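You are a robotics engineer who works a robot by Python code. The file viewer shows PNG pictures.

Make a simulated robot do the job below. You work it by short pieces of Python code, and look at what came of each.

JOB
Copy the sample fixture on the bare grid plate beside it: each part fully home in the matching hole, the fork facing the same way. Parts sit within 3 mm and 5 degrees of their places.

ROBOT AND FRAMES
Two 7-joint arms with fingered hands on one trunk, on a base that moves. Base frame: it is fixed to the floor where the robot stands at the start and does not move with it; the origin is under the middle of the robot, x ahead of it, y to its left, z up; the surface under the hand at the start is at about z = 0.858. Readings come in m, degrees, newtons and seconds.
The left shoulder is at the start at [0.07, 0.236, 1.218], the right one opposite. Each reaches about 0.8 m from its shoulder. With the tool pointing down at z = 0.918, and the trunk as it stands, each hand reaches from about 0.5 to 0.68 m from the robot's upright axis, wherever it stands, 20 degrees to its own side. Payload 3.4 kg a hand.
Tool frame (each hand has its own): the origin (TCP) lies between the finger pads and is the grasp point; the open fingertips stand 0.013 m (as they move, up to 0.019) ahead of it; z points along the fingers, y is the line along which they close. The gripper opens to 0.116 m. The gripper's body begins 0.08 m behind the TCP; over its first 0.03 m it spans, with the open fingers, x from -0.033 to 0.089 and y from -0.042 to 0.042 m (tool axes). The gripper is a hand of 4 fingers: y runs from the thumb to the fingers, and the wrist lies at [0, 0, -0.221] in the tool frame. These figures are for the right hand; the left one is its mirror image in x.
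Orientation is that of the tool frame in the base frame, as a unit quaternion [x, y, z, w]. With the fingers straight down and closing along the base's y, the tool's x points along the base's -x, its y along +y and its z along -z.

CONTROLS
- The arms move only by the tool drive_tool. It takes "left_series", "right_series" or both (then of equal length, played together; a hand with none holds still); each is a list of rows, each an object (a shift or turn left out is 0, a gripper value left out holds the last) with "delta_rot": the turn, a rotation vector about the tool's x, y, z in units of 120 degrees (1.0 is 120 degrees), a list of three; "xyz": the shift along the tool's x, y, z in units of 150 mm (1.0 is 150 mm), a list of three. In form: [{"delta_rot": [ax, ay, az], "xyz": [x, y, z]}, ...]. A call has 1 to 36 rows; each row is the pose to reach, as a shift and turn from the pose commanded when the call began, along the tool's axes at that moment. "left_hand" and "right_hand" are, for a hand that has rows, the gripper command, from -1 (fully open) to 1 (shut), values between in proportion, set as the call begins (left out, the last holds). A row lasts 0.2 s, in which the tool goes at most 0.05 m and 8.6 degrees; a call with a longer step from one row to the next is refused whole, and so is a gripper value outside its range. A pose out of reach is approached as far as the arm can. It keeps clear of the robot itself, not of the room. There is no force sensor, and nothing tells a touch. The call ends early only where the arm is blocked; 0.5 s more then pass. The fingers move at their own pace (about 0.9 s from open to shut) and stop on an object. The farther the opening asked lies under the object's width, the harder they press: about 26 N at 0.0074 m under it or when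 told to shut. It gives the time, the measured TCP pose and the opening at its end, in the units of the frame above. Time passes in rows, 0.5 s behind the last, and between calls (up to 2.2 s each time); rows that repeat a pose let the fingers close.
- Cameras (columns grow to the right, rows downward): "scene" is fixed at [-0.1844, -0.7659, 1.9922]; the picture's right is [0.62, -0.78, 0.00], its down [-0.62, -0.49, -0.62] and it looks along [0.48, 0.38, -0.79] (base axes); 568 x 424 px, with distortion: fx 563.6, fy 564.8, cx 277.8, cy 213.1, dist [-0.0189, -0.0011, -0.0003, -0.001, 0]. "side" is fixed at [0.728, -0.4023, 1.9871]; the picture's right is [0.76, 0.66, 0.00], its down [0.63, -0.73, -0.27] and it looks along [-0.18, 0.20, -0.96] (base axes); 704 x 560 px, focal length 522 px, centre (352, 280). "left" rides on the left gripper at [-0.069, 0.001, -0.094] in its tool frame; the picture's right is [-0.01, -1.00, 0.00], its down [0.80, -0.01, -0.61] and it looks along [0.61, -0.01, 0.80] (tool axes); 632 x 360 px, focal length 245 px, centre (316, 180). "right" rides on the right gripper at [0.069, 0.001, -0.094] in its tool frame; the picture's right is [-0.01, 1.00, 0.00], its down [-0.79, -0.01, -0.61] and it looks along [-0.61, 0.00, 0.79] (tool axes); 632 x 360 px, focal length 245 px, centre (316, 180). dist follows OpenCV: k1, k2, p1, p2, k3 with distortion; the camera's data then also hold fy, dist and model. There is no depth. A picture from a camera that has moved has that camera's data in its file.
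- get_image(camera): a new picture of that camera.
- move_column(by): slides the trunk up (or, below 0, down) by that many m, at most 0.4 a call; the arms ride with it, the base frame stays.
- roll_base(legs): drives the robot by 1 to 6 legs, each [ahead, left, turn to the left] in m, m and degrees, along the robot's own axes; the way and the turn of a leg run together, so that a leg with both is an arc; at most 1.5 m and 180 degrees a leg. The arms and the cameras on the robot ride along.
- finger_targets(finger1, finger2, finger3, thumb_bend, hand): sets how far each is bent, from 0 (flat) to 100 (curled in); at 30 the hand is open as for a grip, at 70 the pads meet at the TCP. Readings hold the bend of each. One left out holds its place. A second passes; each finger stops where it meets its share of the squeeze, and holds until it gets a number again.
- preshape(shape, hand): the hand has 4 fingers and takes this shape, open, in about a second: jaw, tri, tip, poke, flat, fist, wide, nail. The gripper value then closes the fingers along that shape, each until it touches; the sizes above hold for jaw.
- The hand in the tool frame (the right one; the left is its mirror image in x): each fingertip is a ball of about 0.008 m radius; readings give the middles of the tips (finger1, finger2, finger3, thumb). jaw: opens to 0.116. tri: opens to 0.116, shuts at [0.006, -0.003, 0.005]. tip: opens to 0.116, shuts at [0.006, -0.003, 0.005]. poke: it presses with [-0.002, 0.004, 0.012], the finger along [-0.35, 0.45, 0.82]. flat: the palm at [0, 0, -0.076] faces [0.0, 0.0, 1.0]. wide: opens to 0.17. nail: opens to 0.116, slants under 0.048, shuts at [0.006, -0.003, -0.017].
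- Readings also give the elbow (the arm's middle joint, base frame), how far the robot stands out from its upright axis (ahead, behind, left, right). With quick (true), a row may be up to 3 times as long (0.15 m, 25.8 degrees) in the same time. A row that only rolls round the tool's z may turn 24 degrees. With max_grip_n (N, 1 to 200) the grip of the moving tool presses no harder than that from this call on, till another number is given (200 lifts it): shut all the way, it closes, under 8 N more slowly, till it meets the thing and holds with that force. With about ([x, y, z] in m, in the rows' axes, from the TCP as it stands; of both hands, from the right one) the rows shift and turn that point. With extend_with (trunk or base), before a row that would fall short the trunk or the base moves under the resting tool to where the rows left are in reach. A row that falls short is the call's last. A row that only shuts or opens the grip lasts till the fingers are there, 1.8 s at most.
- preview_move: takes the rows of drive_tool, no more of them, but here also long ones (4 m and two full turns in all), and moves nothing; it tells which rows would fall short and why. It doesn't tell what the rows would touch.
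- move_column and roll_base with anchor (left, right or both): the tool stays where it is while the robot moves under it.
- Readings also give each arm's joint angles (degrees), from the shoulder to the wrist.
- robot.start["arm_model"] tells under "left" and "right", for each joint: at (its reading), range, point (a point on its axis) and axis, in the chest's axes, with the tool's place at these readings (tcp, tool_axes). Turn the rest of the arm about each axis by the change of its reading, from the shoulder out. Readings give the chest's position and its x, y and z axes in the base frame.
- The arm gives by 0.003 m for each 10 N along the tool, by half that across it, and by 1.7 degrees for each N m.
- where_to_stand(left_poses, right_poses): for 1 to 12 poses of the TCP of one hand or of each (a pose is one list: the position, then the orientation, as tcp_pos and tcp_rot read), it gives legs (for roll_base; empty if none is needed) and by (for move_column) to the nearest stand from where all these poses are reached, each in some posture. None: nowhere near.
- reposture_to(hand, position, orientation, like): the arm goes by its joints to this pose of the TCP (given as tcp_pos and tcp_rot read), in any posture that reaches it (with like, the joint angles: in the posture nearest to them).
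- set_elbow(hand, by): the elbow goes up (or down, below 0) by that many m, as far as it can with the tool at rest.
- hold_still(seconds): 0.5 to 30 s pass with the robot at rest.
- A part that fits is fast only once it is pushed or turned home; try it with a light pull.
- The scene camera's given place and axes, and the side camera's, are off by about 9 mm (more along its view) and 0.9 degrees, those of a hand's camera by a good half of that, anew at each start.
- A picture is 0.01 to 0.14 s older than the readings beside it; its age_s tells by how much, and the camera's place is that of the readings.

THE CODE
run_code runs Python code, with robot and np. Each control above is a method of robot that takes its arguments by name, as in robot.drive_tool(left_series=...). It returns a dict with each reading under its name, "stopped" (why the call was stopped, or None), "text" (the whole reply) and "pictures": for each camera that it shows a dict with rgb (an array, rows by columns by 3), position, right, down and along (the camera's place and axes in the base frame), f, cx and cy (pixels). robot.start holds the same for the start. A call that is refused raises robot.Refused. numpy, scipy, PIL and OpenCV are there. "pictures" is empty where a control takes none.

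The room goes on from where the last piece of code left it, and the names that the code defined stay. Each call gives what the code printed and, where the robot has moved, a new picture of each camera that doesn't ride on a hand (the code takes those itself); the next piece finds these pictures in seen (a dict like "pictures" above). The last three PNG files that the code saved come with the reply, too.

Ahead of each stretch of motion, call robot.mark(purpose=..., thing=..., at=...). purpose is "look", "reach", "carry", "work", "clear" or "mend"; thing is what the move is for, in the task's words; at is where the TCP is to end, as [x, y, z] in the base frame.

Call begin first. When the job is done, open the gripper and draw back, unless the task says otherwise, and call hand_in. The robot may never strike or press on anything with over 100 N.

Request:
begin()

```text
The code runs in /workdir/runs/start0.
time: 0.0
left_tcp_pos: [0.4045, -0.0732, 1.1586]
left_tcp_rot: [0.0, 1.0, 0.001, 0.0]
left_width: 0.116
left_shape: jaw
left_bend: [30.0, 30.0, 30.0, 30.0]
left_fingertips: [[-0.0191, 0.0665, 0.0055], [0.019, 0.0666, 0.0057], [0.019, -0.0661, 0.0042], [-0.0194, -0.066, 0.0054]]
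left_joint angles: [117.9, 2.2, -92.1, 79.3, -62.4, 94.2, -12.4]
left_elbow: [0.3132, 0.2151, 1.3455]
right_tcp_pos: [0.3508, -0.3806, 1.1153]
right_tcp_rot: [0.0, 1.0, 0.0, -0.001]
right_width: 0.1157
right_shape: jaw
right_bend: [30.0, 30.0, 30.0, 30.0]
right_fingertips: [[0.0191, 0.0658, 0.0048], [-0.0191, 0.0665, 0.0053], [-0.0187, -0.0659, 0.0053], [0.0194, -0.0666, 0.0046]]
right_joint angles: [23.1, 100.3, -4.5, 121.4, -71.9, 100.9, 120.6]
right_elbow: [0.0799, -0.5093, 1.2688]
trunk travel left (down, up): [-0.725, 0.215]
robot x, y, heading: [0.0002, 0.0013, -0.2]
stands out: [0.501, 0.263, 0.291, 0.577]
chest position: [0.0038, -0.0024, 1.2187]
chest axes: [[1.0, 0.0, -0.0022], [0.0, 1.0, 0.0017], [0.0022, -0.0017, 1.0]]
at 0 s; pictures: scene, side
```

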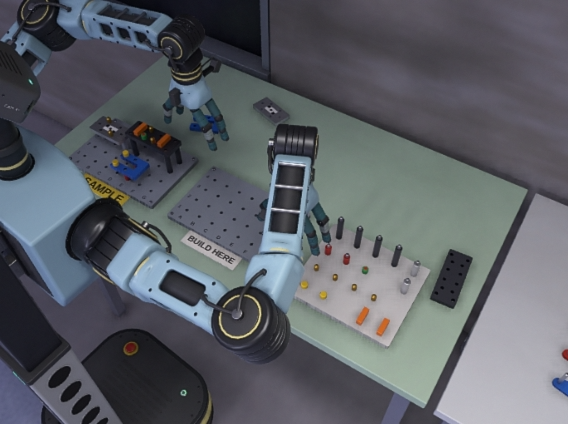

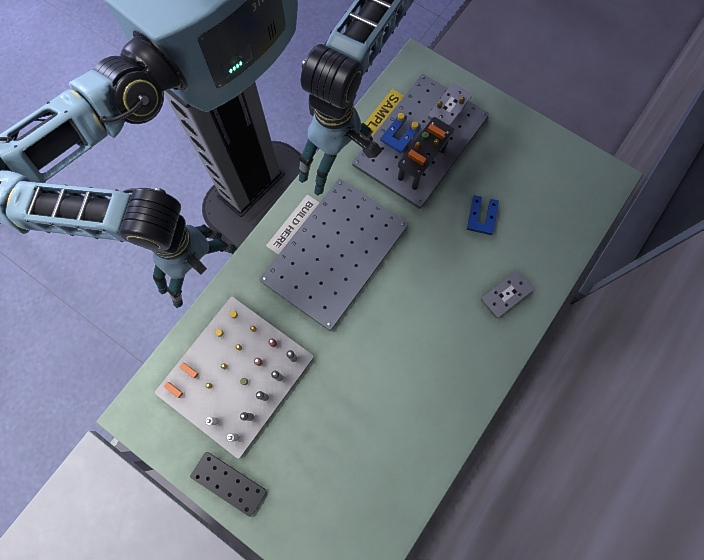

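```python
from PIL import Image
import cv2, json
print(robot.start.keys())
print(robot.start['text'])
print(json.dumps(robot.start['arm_model'],default=str)[:3000])
P={}
for c in ['scene','side','left','right']:
    r=robot.get_image(camera=c)
    P[c]=r['pictures'][c]
    print(c,{k:v for k,v in P[c].items() if k!='rgb'})
def crop(p,x0,y0,x1,y1,s,name):
    im=Image.fromarray(p['rgb'] if isinstance(p,dict) else p).crop((x0,y0,x1,y1)).resize((int((x1-x0)*s),int((y1-y0)*s)),Image.BICUBIC); im.save(name)
crop(P['side'],340,50,520,240,6,'a.png')
crop(P['left'],0,0,632,360,2,'b.png')
crop(P['right'],0,0,632,360,2,'c.png')
```

```text
dict_keys(['stopped', 'text', 'time', 'left_tcp_pos', 'left_tcp_rot', 'left_width', 'left_shape', 'left_bend', 'left_fingertips', 'left_joint angles', 'left_elbow', 'right_tcp_pos', 'right_tcp_rot', 'right_width', 'right_shape', 'right_bend', 'right_fingertips', 'right_joint angles', 'right_elbow', 'trunk travel left (down, up)', 'robot x, y, heading', 'stands out', 'chest position', 'chest axes', 'pictures', 'arm_model'])
time: 0.0
left_tcp_pos: [0.4045, -0.0732, 1.1586]
left_tcp_rot: [0.0, 1.0, 0.001, 0.0]
left_width: 0.116
left_shape: jaw
left_bend: [30.0, 30.0, 30.0, 30.0]
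left_fingertips: [[-0.0191, 0.0665, 0.0055], [0.019, 0.0666, 0.0057], [0.019, -0.0661, 0.0042], [-0.0194, -0.066, 0.0054]]
left_joint angles: [117.9, 2.2, -92.1, 79.3, -62.4, 94.2, -12.4]
left_elbow: [0.3132, 0.2151, 1.3455]
right_tcp_pos: [0.3508, -0.3806, 1.1153]
right_tcp_rot: [0.0, 1.0, 0.0, -0.001]
right_width: 0.1157
right_shape: jaw
right_bend: [30.0, 30.0, 30.0, 30.0]
right_fingertips: [[0.0191, 0.0658, 0.0048], [-0.0191, 0.0665, 0.0053], [-0.0187, -0.0659, 0.0053], [0.0194, -0.0666, 0.0046]]
right_joint angles: [23.1, 100.3, -4.5, 121.4, -71.9, 100.9, 120.6]
right_elbow: [0.0799, -0.5093, 1.2688]
trunk travel left (down, up): [-0.725, 0.215]
robot x, y, heading: [0.0002, 0.0013, -0.2]
stands out: [0.501, 0.263, 0.291, 0.577]
chest position: [0.0038, -0.0024, 1.2187]
chest axes: [[1.0, 0.0, -0.0022], [0.0, 1.0, 0.0017], [0.0022, -0.0017, 1.0]]
{"left": {"at": [117.95, 2.17, -92.06, 79.27, -62.41, 94.16, -12.37], "range": [[-66.0, 170.0], [-23.0, 147.0], [-147.0, 147.0], [2.0, 144.0], [-164.0, 164.0], [-115.0, 115.0], [-172.0, 172.0]], "point": [[0.0674, 0.1713, -0.0001], [0.0674, 0.2382, -0.0002], [0.1397, 0.2414, 0.0384], [0.31, 0.2202, 0.1281], [0.3553, 0.132, 0.1487], [0.3994, -0.069, 0.1643], [0.3996, -0.0692, 0.1093]], "axis": [[0.0, -1.0, 0.0017], [-0.4706, 0.0015, 0.8824], [-0.8817, -0.0387, -0.4701], [0.469, 0.0344, -0.8825], [-0.2137, 0.974, -0.0756], [0.9767, 0.2145, 0.0026], [-0.0032, 0.0025, 1.0]], "slides": [false, false, false, false, false, false, false], "tcp": [0.4001, -0.0696, -0.0571], "tool_axes": [[-1.0, -0.0003, -0.0032], [-0.0003, 1.0, -0.0025], [0.0032, -0.0025, -1.0]]}, "right": {"at": [23.15, 100.26, -4.45, 121.37, -71.85, 100.88, 120.61], "range": [[-66.0, 170.0], [-23.0, 147.0], [-147.0, 147.0], [2.0, 144.0], [-164.0, 164.0], [-115.0,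 115.0], [-172.0, 172.0]], "point": [[0.0674, -0.1671, 0.0005], [0.0674, -0.234, 0.0006], [0.0616, -0.3147, 0.0142], [0.0752, -0.5034, 0.0551], [0.1696, -0.4791, 0.0825], [0.3439, -0.3757, 0.1218], [0.3441, -0.3759, 0.0668]], "axis": [[0.0, -1.0, 0.0017], [-0.9186, -0.0007, -0.3951], [-0.0703, -0.9837, 0.1653], [-0.3163, 0.1791, 0.9316], [0.8444, 0.5008, 0.1904], [-0.5094, 0.8605, -0.0041], [0.0035, -0.0027, -1.0]], "slides": [false, false, false, false, false, false, false], "tcp": [0.3447, -0.3763, -0.0996], "tool_axes": [[-1.0, -0.0003, -0.0035], [-0.0003, 1.0, -0.0027], [0.0035, -0.0027, -1.0]]}}
scene {'position': array([-0.1844, -0.7659,  1.9922]), 'right': array([ 0.6244, -0.7811,  0.    ]), 'down': array([-0.6154, -0.4919, -0.616 ]), 'along': array([ 0.4811,  0.3846, -0.7878]), 'f': 563.6, 'cx': 277.8, 'cy': 213.1, 'fy': 564.8, 'dist': array([-0.0189, -0.0011, -0.0003, -0.001 ,  0.    ]), 'model': 'radial', 'age_s': 0.112}
side {'position': array([ 0.728 , -0.4023,  1.9871]), 'right': array([0.7551, 0.6557, 0.    ]), 'down': array([ 0.6313, -0.727 , -0.27  ]), 'along': array([-0.177 ,  0.2039, -0.9629]), 'f': 522.0, 'cx': 352.0, 'cy': 280.0, 'age_s': 0.097}
left {'position': array([ 0.474 , -0.0731,  1.2513]), 'right': array([ 9.8e-03, -1.0e+00, -1.0e-04]), 'down': array([-0.794 , -0.0079,  0.6079]), 'along': array([-0.6079, -0.0059, -0.794 ]), 'f': 244.7, 'cx': 316.0, 'cy': 180.0, 'age_s': 0.033}
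right {'position': array([ 0.2796, -0.3798,  1.2102]), 'right': array([8.3e-03, 1.0e+00, 7.0e-04]), 'down': array([ 0.7949, -0.007 ,  0.6067]), 'along': array([ 0.6067, -0.0045, -0.7949]), 'f': 244.7, 'cx': 316.0, 'cy': 180.0, 'age_s': 0.026}
at 0 s; pictures: a.png, b.png, c.png
```

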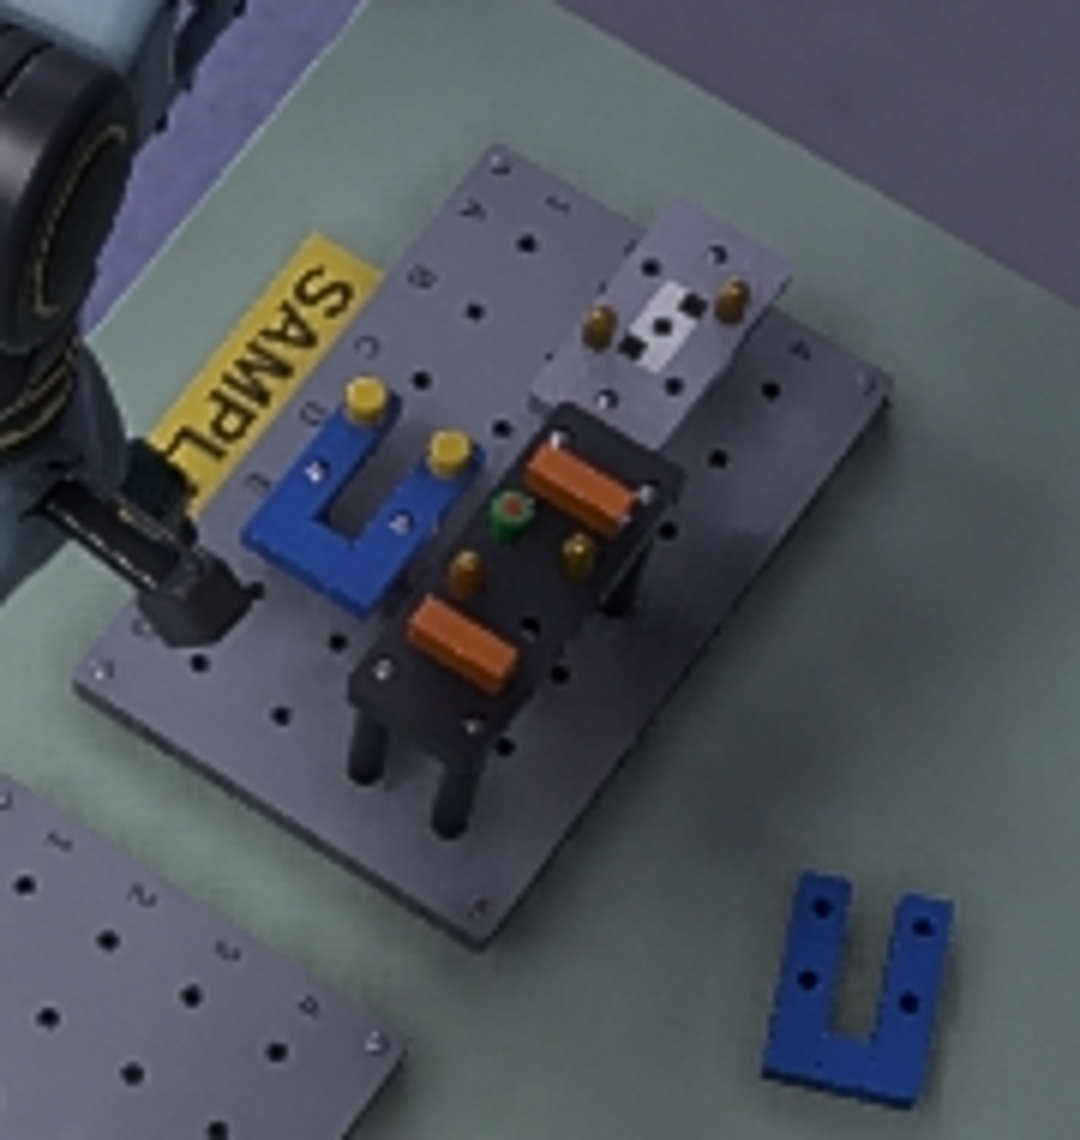

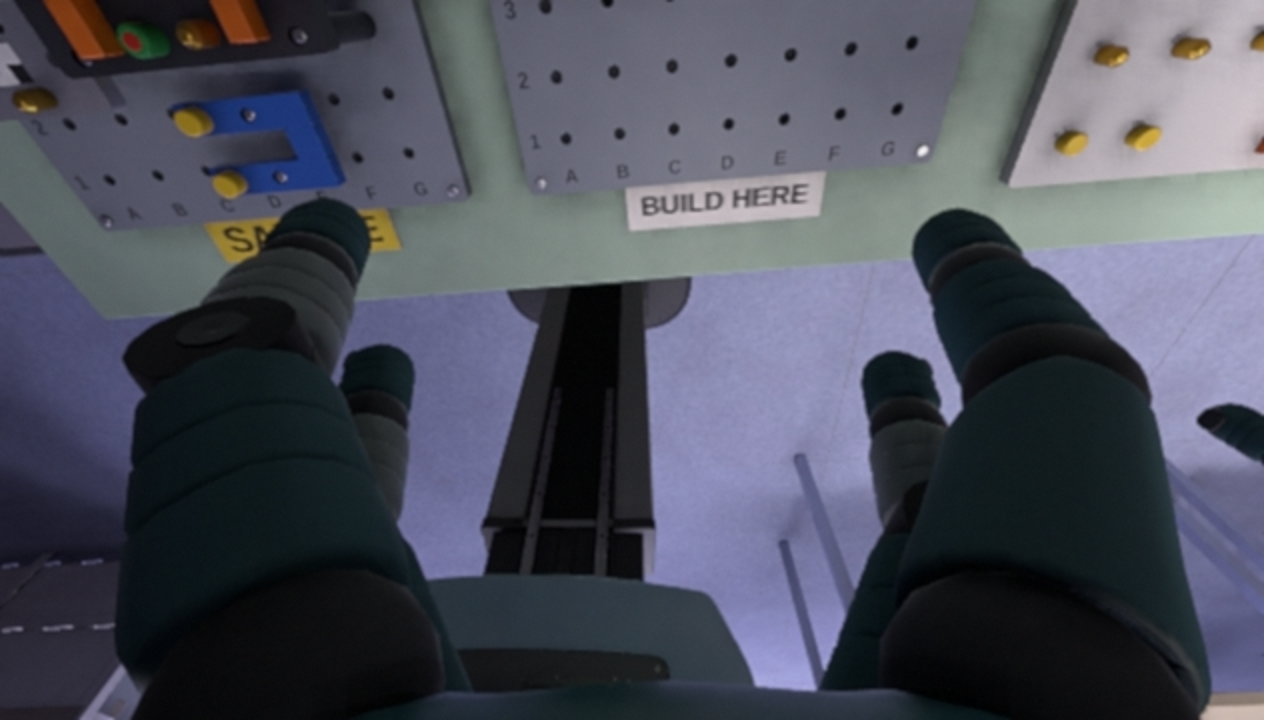

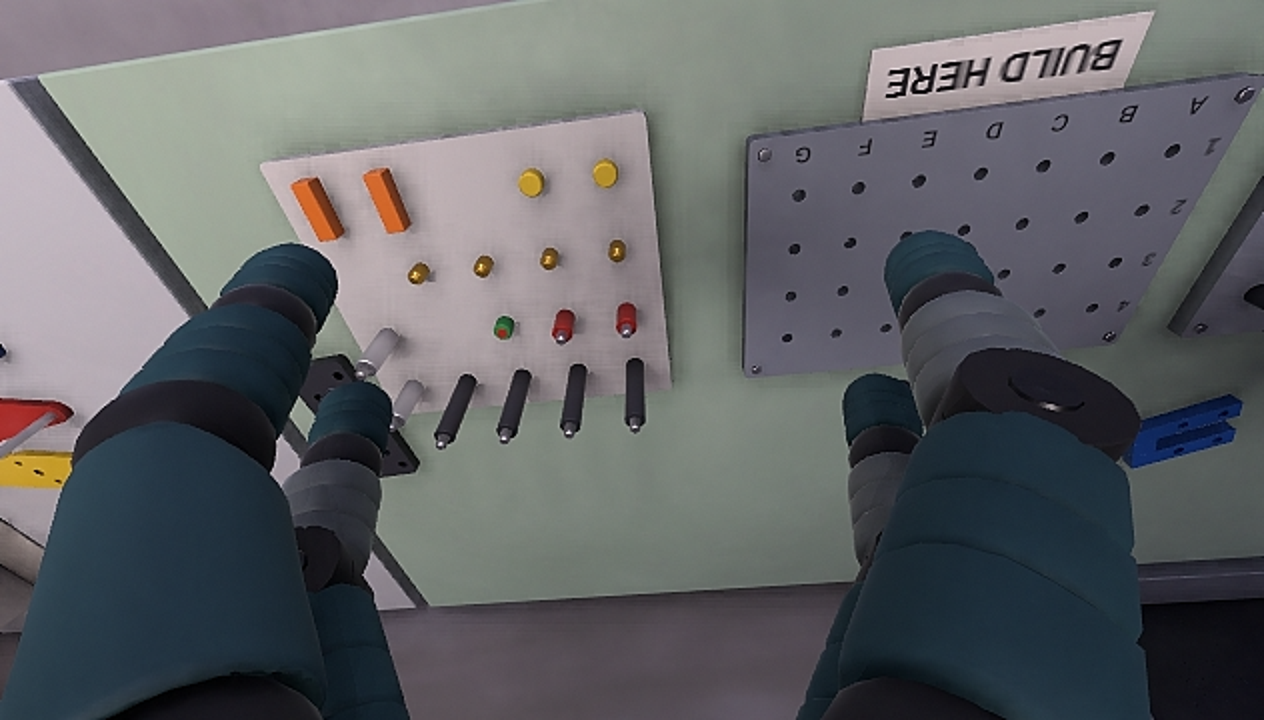

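```python
def avg(c,n=6):
    ps=[robot.get_image(camera=c)['pictures'][c] for i in range(n)]
    p=dict(ps[0]); p['rgb']=np.mean([q['rgb'].astype(float) for q in ps],0).round().astype(np.uint8); return p
for c in ['scene','side','left','right']: P[c]=avg(c)
P0=dict(P)
crop(P['scene'],60,90,230,215,8,'a.png')
crop(P['side'],140,280,330,530,5,'b.png')
crop(P['scene'],280,200,490,360,6,'c.png')
```

```text
at 0 s; pictures: a.png, b.png, c.png
```

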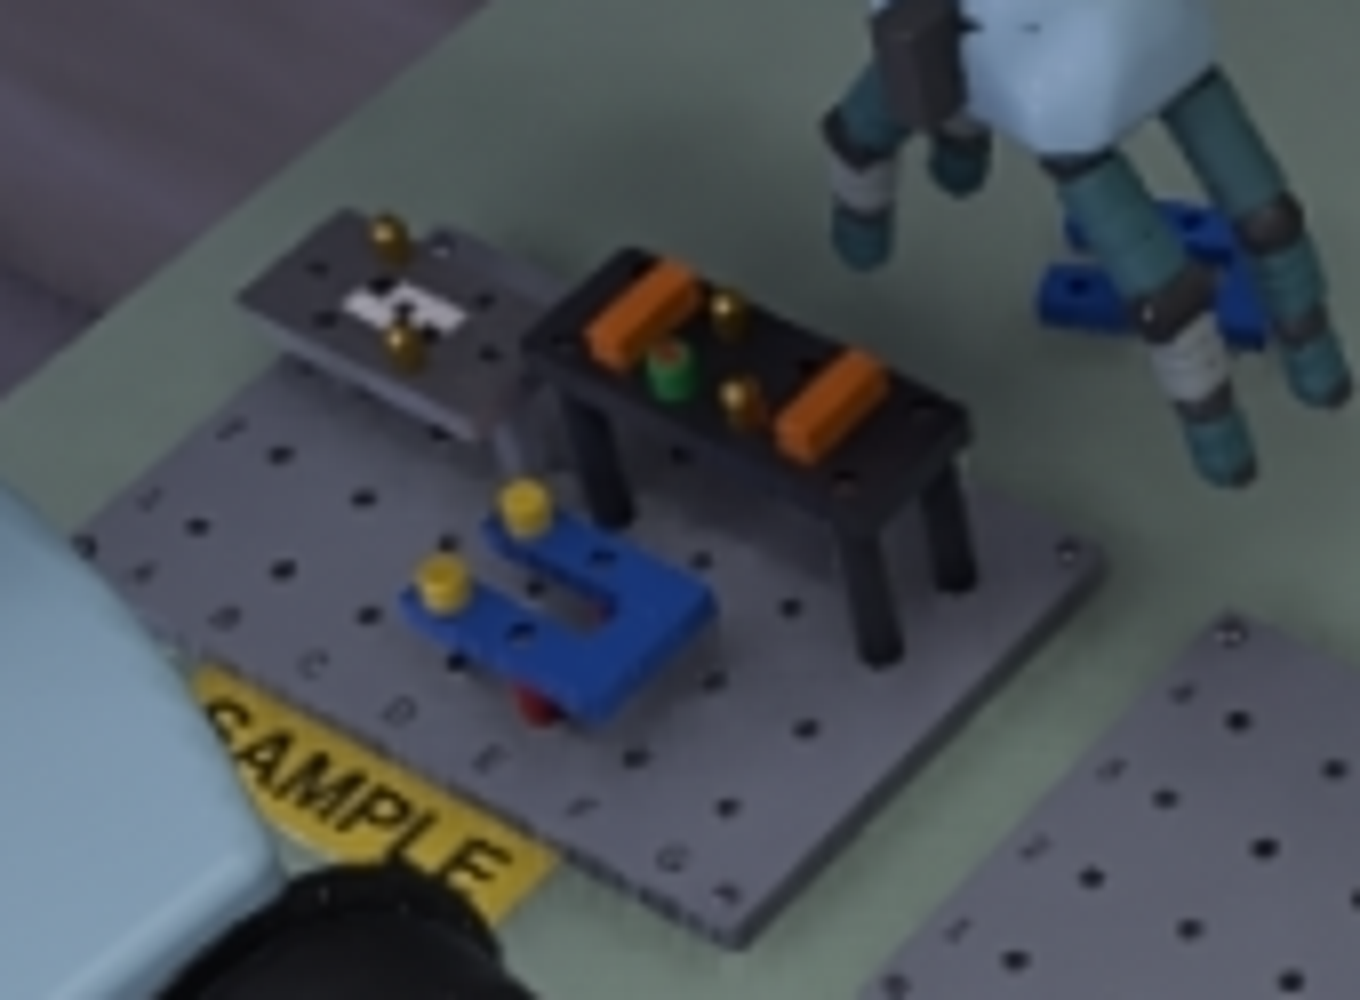

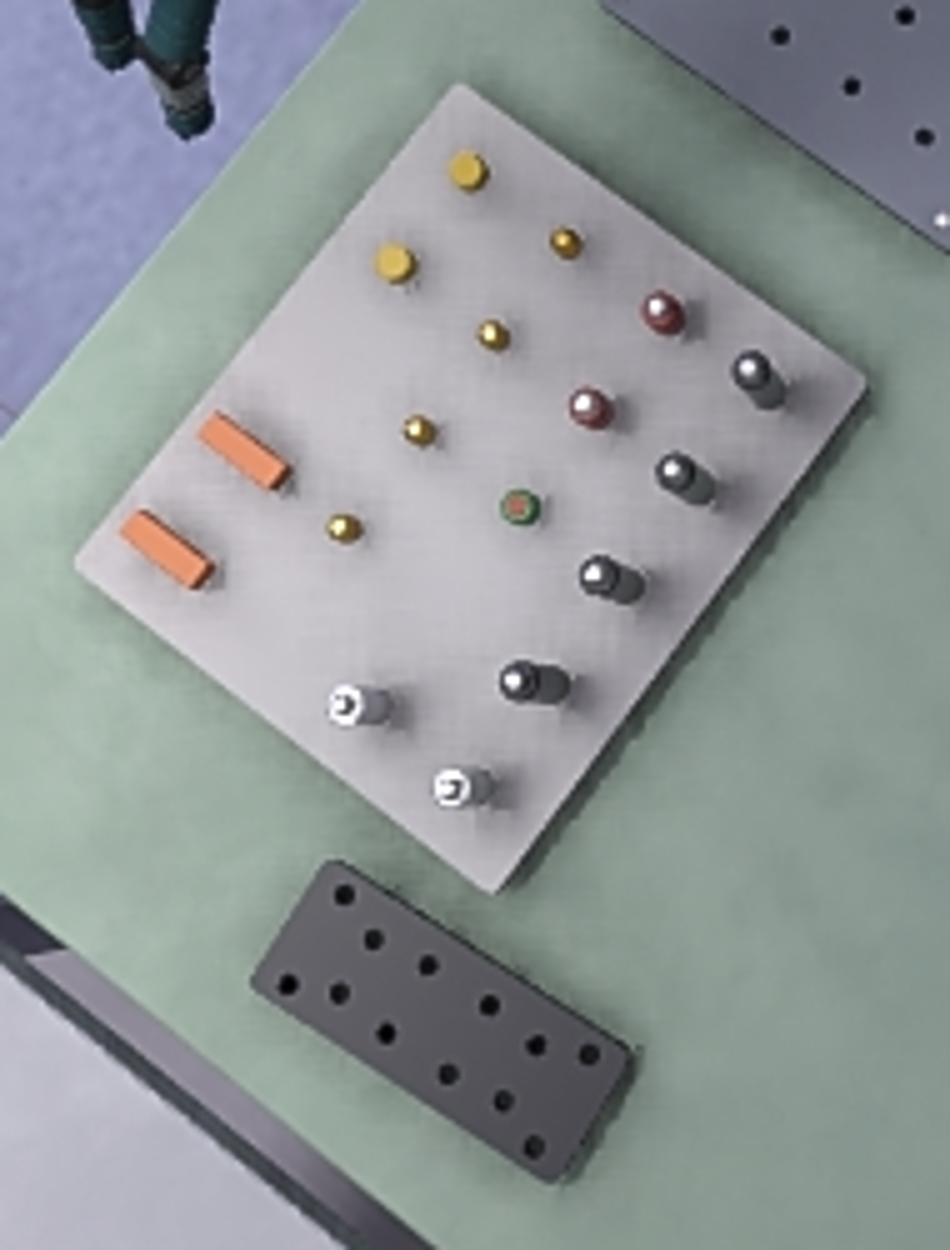

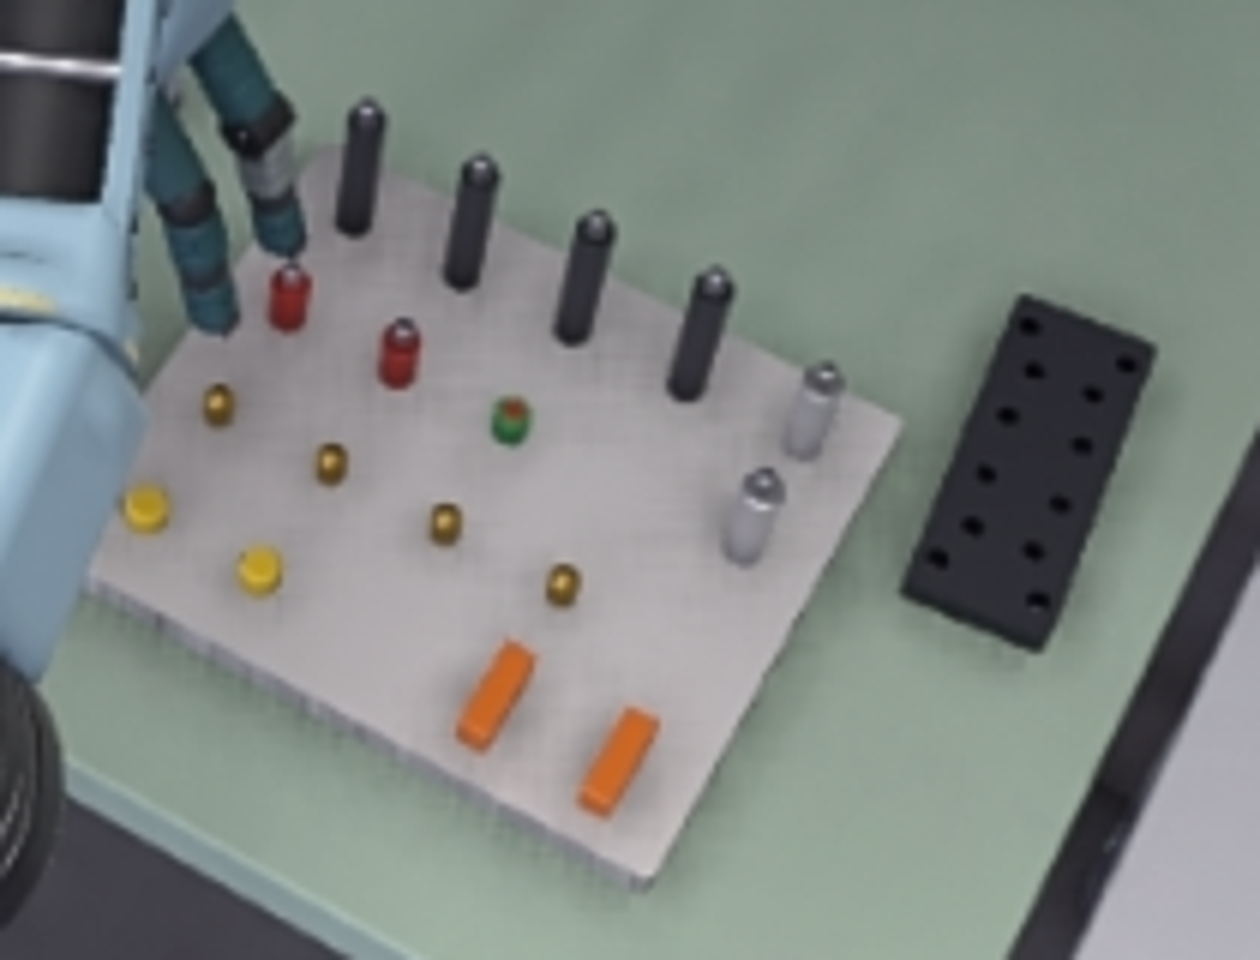

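```python
from scipy.spatial.transform import Rotation as R
from scipy.optimize import least_squares
from scipy import ndimage as ndi
def camR(p): return np.stack([p['right'],p['down'],p['along']],1)
def proj(p,X):
    X=np.atleast_2d(np.array(X,float)); c=(X-p['position'])@camR(p)
    x=c[:,0]/c[:,2]; y=c[:,1]/c[:,2]
    if p.get('dist') is not None:
        k1,k2,p1,p2,k3=p['dist']; r2=x*x+y*y; k=1+k1*r2+k2*r2*r2+k3*r2**3
        x,y=x*k+2*p1*x*y+p2*(r2+2*x*x), y*k+p1*(r2+2*y*y)+2*p2*x*y
    return np.stack([p['f']*x+p['cx'],p.get('fy',p['f'])*y+p['cy']],1)
def ray(p,uv):
    uv=np.atleast_2d(np.array(uv,float))
    K=np.array([[p['f'],0,p['cx']],[0,p.get('fy',p['f']),p['cy']],[0,0,1]])
    d=p.get('dist'); d=np.zeros(5) if d is None else np.array(d)
    n=cv2.undistortPoints(uv[:,None,:],K,d)[:,0]
    v=np.c_[n,np.ones(len(n))]@camR(p).T
    return v/np.linalg.norm(v,axis=1)[:,None]
def back(p,uv,z):
    v=ray(p,uv); return p['position']+v*((z-p['position'][2])/v[:,2])[:,None]
def blobs(p,sig=1.6,thr=6):
    g=p['rgb'].astype(float).mean(2)
    L=ndi.gaussian_laplace(g,sig)*sig*sig
    m=(L==ndi.maximum_filter(L,5))&(L>thr)
    out=[]
    for y,x in zip(*np.nonzero(m)):
        if 1<x<g.shape[1]-2 and 1<y<g.shape[0]-2:
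            dx=0.5*(L[y,x-1]-L[y,x+1])/(L[y,x-1]-2*L[y,x]+L[y,x+1]); dy=0.5*(L[y-1,x]-L[y+1,x])/(L[y-1,x]-2*L[y,x]+L[y+1,x])
            out.append([x+dx,y+dy,L[y,x]])
    return np.array(out)
np.set_printoptions(precision=4,suppress=True,linewidth=160)
for c,uv in [('side',[[344,197.5],[358,207],[372,216],[386,225.5],[310,297],[325,307.5]]),('left',[[283,69],[449,54],[456,21],[278,38]]),('right',[[399,97],[586,75],[393,169],[546,154]])]:
    print(c); print(back(P[c],uv,0.87))
crop(P['side'],250,170,420,340,7,'a.png')
crop(P['scene'],160,155,290,275,8,'b.png')
crop(P['side'],455,185,545,325,8,'c.png')
```

```text
side
[[ 0.378  -0.0275  0.87  ]
 [ 0.4182 -0.0242  0.87  ]
 [ 0.4571 -0.0201  0.87  ]
 [ 0.4965 -0.0169  0.87  ]
 [ 0.4783 -0.2558  0.87  ]
 [ 0.519  -0.2518  0.87  ]]
left
[[ 0.3852 -0.0259  0.87  ]
 [ 0.4073 -0.2609  0.87  ]
 [ 0.4463 -0.2568  0.87  ]
 [ 0.4246 -0.0219  0.87  ]]
right
[[ 0.3952 -0.2652  0.87  ]
 [ 0.3682 -0.0243  0.87  ]
 [ 0.517  -0.2513  0.87  ]
 [ 0.4896 -0.0089  0.87  ]]
at 0 s; pictures: a.png, b.png, c.png
```

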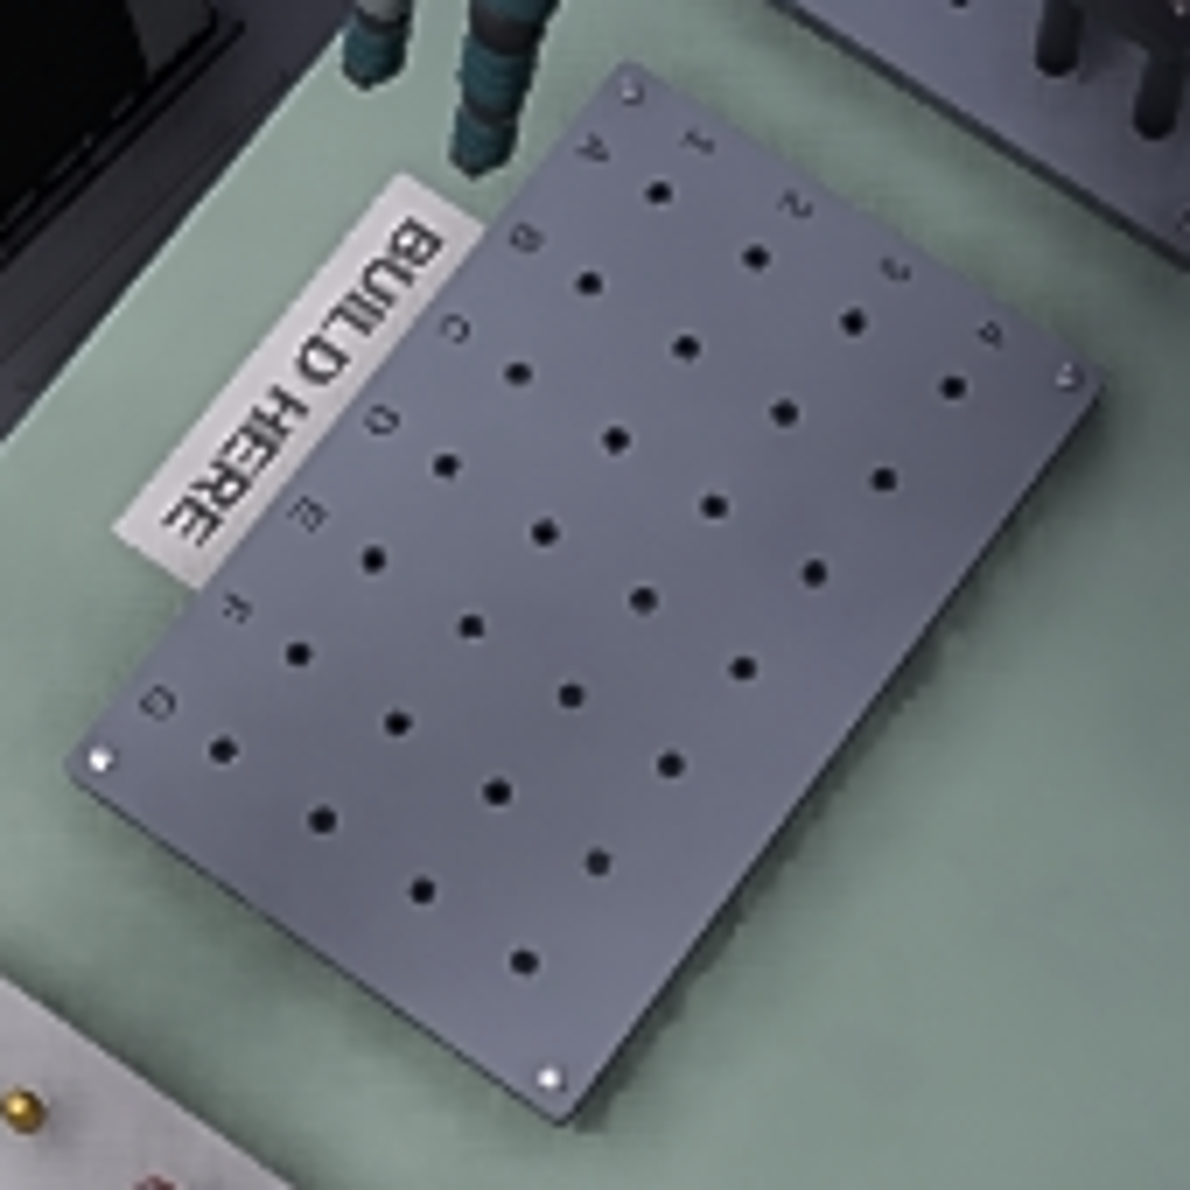

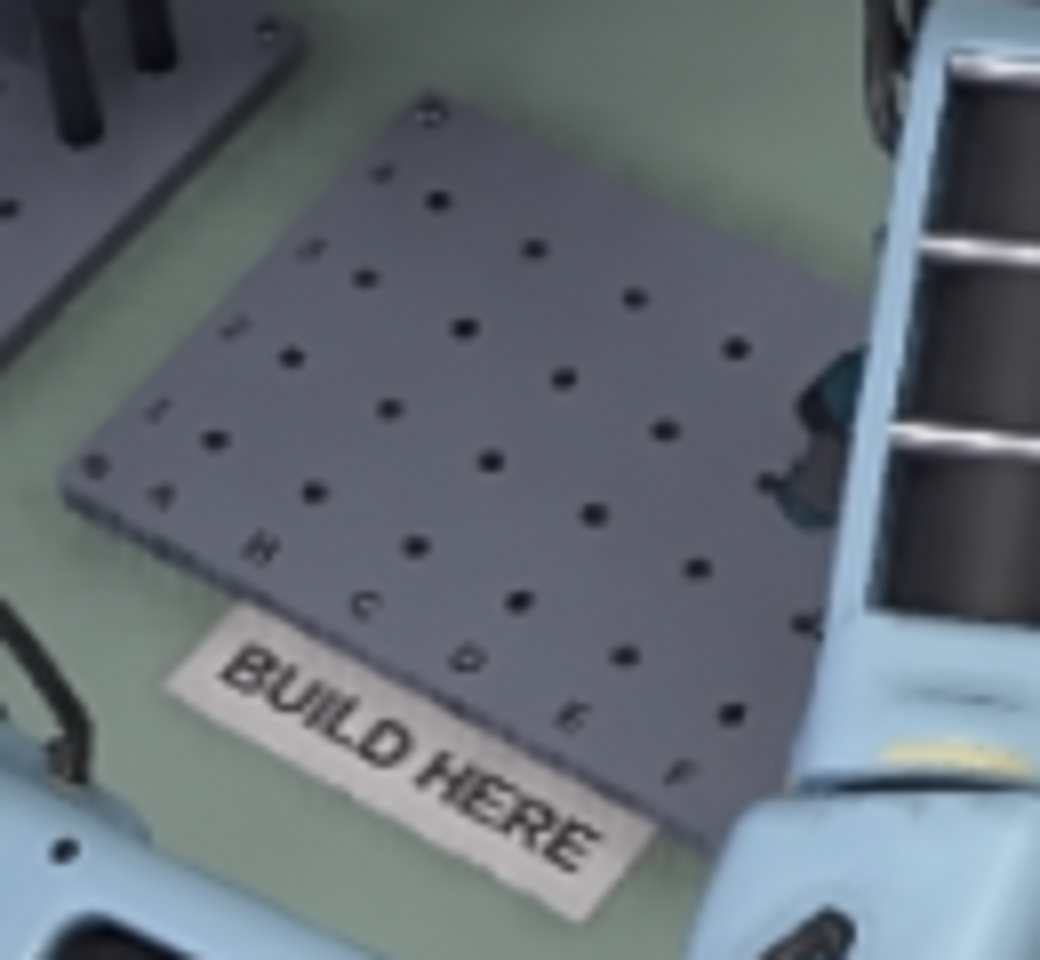

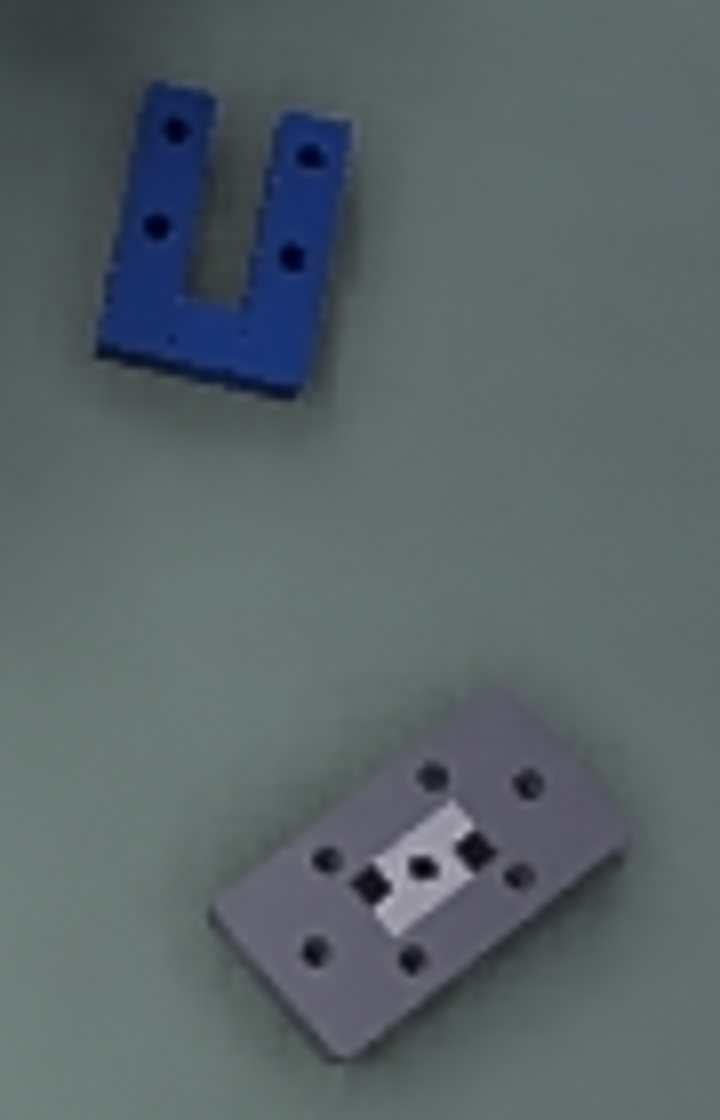

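```python
def grid(pl,i,j,h=0):
    # i: column A..G = 0..6 ; j: row 1..4 = 0..3 ; pl=(x,y,z,yaw) of A1
    c,s=np.cos(pl[3]),np.sin(pl[3])
    u=0.04*np.asarray(j,float); v=-0.04*np.asarray(i,float)
    return np.stack([pl[0]+c*u-s*v,pl[1]+s*u+c*v,pl[2]+0*u+h],-1)
def corr(p,d):
    q=dict(p); Rm=camR(p); U,_,Vt=np.linalg.svd(Rm); Rm=U@Vt
    q['position']=p['position']+Rm@d[:3]; Rn=Rm@R.from_rotvec(d[3:6]).as_matrix()
    q['right'],q['down'],q['along']=Rn[:,0],Rn[:,1],Rn[:,2]; return q
seeds={'side':{'B':{(0,0):(344,197),(0,3):(386,225),(6,0):(281.5,277),(6,3):(324.5,307)},
               'S':{(0,0):(427.5,90.3),(0,3):(468,114.5),(6,0):(373,160),(6,1):(386.5,169),(2,0):(410,113)}},
       'scene':{'B':{(0,0):(186.5,209.5),(0,3):(214.3,179.6),(5,0):(251,243.7),(3,3):(251.5,198)},
               'S':{(0,0):(84.2,155.4),(0,1):(94.6,146.3),(6,0):(150.5,190.4),(6,1):(160.2,180.6),(5,2):(158.4,165.4)}},
       'left':{'B':{(0,0):(283,69),(6,0):(448,54),(6,1):(455.5,21),(0,1):(278,38)},
               'S':{(0,0):(55,90),(0,1):(34.5,62),(6,0):(204,76),(6,1):(194,46.5)}},
       'right':{'B':{(6,0):(399,97),(0,0):(586,75),(6,3):(393,169),(0,3):(546,154)}}}
IJ=np.array([(i,j) for i in range(7) for j in range(4)],float)
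obs=[]
for c in seeds:
    b=blobs(P0[c],1.5 if c in('side','scene') else 2.0,4)
    vis=P0[c]['rgb'].copy()
    for k,sd in seeds[c].items():
        H,_=cv2.findHomography(np.array(list(sd.keys()),float),np.array(list(sd.values()),float))
        pr=cv2.perspectiveTransform(IJ[None],H)[0]
        n=0
        for ij,u in zip(IJ,pr):
            d=np.linalg.norm(b[:,:2]-u,axis=1); m=d.argmin()
            if d[m]<1.6: obs.append((c,k,ij,b[m,:2])); n+=1
        print(c,k,n)
cams=['scene','side','left','right']
def unpack(x):
    return {c:x[6*i:6*i+6] for i,c in enumerate(cams)},np.r_[x[24:26],x[30],x[26]],np.r_[x[27:29],x[30],x[29]]
sig={'scene':[.006,.006,.009,.01,.01,.01],'side':[.006,.006,.009,.01,.01,.01],'left':[.003,.003,.005,.006,.006,.006],'right':[.003,.003,.005,.006,.006,.006]}
def res(x):
    D,B,S=unpack(x); C={c:corr(P0[c],D[c]) for c in cams}; r=[]
    for c,k,ij,u in obs: r+=list((proj(C[c],grid(B if k=='B' else S,*ij))[0]-u)/0.15)
    for c in cams: r+=list(D[c]/sig[c])
    return np.array(r)
x0=np.r_[np.zeros(24),0.378,-0.025,0.09,0.35,0.29,0.09,0.87]
s=least_squares(res,x0,loss='soft_l1',x_scale=0.01)
D,B,S=unpack(s.x); print(D,B,S,sep='\n')
r=res(s.x)[:-24].reshape(-1,2)*0.15
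for c in cams:
    m=np.array([o[0]==c for o in obs]); print(c,np.median(np.abs(r[m])),np.abs(r[m]).max())
```

```text
side B 28
side S 17
scene B 21
scene S 19
left B 15
left S 9
right B 25
{'scene': array([ 0.0074, -0.0038,  0.0017, -0.0001, -0.0008,  0.009 ]), 'side': array([-0.0012,  0.0048, -0.0102,  0.0016,  0.003 , -0.0055]), 'left': array([ 0.0006,  0.0035,  0.0009, -0.0067,  0.0037, -0.0038]), 'right': array([ 0.0029, -0.0011,  0.011 ,  0.0009, -0.008 ,  0.0123])}
[ 0.3771 -0.0258  0.8646  0.0999]
[0.3415 0.3321 0.8646 0.0993]
scene 0.06247783135684415 1.6856851990889368
side 0.04643676635963346 1.2137667360285607
left 0.07559372420134203 0.5523443083576893
right 0.0892425130934953 0.7782552241546341
at 0 s; pictures: none, as the robot has not moved
```

```python
C={c:corr(P0[c],D[c]) for c in cams}
crop(P0['right'],125,50,345,245,6,'a.png')
crop(P0['left'],0,0,240,130,6,'b.png')
def tri(views):
    A=np.zeros((3,3)); b=np.zeros(3)
    for p,uv in views:
        v=ray(p,uv)[0]; M=(np.eye(3)-np.outer(v,v)); w=(p['f']/np.linalg.norm(p['position']-np.array([.45,-.3,.88])))**2
        A+=w*M; b+=w*M@p['position']
    X=np.linalg.solve(A,b)
    return X,[np.linalg.norm(proj(p,X)[0]-uv).round(2) for p,uv in views]
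def cp(x0,y0,s): return lambda u,v:(x0+u/s-0.5,y0+v/s-0.5)
sd=cp(140,280,5); sc=cp(280,200,6)
T={'y1':((467,171),(146,503)),'y2':((394,263),(259,566)),'g':((518,507),(513,408)),'r1':((660,309),(291,271)),'r2':((588,406),(403,327)),
'k1':((750,369),(368,108)),'k2':((674,470),(481,163)),'k3':((597,574),(597,219)),'k4':((518,680),(716,275)),'s1':((451,788),(826,372)),'s2':((344,705),(765,477)),
'b1':((565,243),(219,398)),'b2':((492,335),(331,457)),'b3':((419,430),(446,517)),'b4':((343,527),(564,578)),
'c1':((868,381),(903,419)) ,'c2':((76,563),(648,878)),'c3':((493,893),(903,419)),'c4':((460,83),(88,577)),
'h1':((344,895),(937,558)),'h2':((288,985),(1038,601)),'h3':((589,1054),(1029,326)),'h4':((533,1146),(1127,364))}
for k,(a,b) in T.items(): print(k,*tri([(C['side'],sd(*a)),(C['scene'],sc(*b))]))
```

```text
y1 [ 0.3819 -0.3968  0.8754] [np.float64(0.25), np.float64(0.28)]
y2 [ 0.3866 -0.4465  0.8746] [np.float64(0.27), np.float64(0.3)]
g [ 0.5014 -0.4853  0.8805] [np.float64(0.25), np.float64(0.27)]
r1 [ 0.4918 -0.3855  0.8959] [np.float64(0.26), np.float64(0.27)]
r2 [ 0.4972 -0.4351  0.8955] [np.float64(0.26), np.float64(0.28)]
k1 [ 0.5459 -0.3804  0.9417] [np.float64(0.15), np.float64(0.15)]
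k2 [ 0.5507 -0.4299  0.9416] [np.float64(0.11), np.float64(0.11)]
k3 [ 0.5558 -0.4794  0.9414] [np.float64(0.11), np.float64(0.11)]
k4 [ 0.5609 -0.5289  0.942 ] [np.float64(0.11), np.float64(0.11)]
s1 [ 0.5659 -0.5789  0.9164] [np.float64(0.09), np.float64(0.09)]
s2 [ 0.5114 -0.5843  0.9166] [np.float64(0.17), np.float64(0.17)]
b1 [ 0.4368 -0.3914  0.8769] [np.float64(0.26), np.float64(0.28)]
b2 [ 0.4413 -0.441   0.8772] [np.float64(0.15), np.float64(0.16)]
b3 [ 0.4465 -0.4905  0.8768] [np.float64(0.09), np.float64(0.1)]
b4 [ 0.4514 -0.5402  0.8774] [np.float64(0.08), np.float64(0.09)]
c1 [ 0.5891 -0.4655  0.8688] [np.float64(56.4), np.float64(59.3)]
c2 [ 0.3737 -0.627   0.8639] [np.float64(0.07), np.float64(0.07)]
c3 [ 0.6002 -0.6048  0.8658] [np.float64(0.11), np.float64(0.11)]
c4 [ 0.3488 -0.3797  0.8548] [np.float64(4.48), np.float64(5.16)]
h1 [ 0.5544 -0.6456  0.8638] [np.float64(0.28), np.float64(0.28)]
h2 [ 0.5619 -0.685   0.8631] [np.float64(0.38), np.float64(0.38)]
h3 [ 0.6723 -0.6233  0.8632] [np.float64(0.32), np.float64(0.31)]
h4 [ 0.6794 -0.6627  0.8639] [np.float64(0.3), np.float64(0.28)]
at 0 s; pictures: a.png, b.png
```

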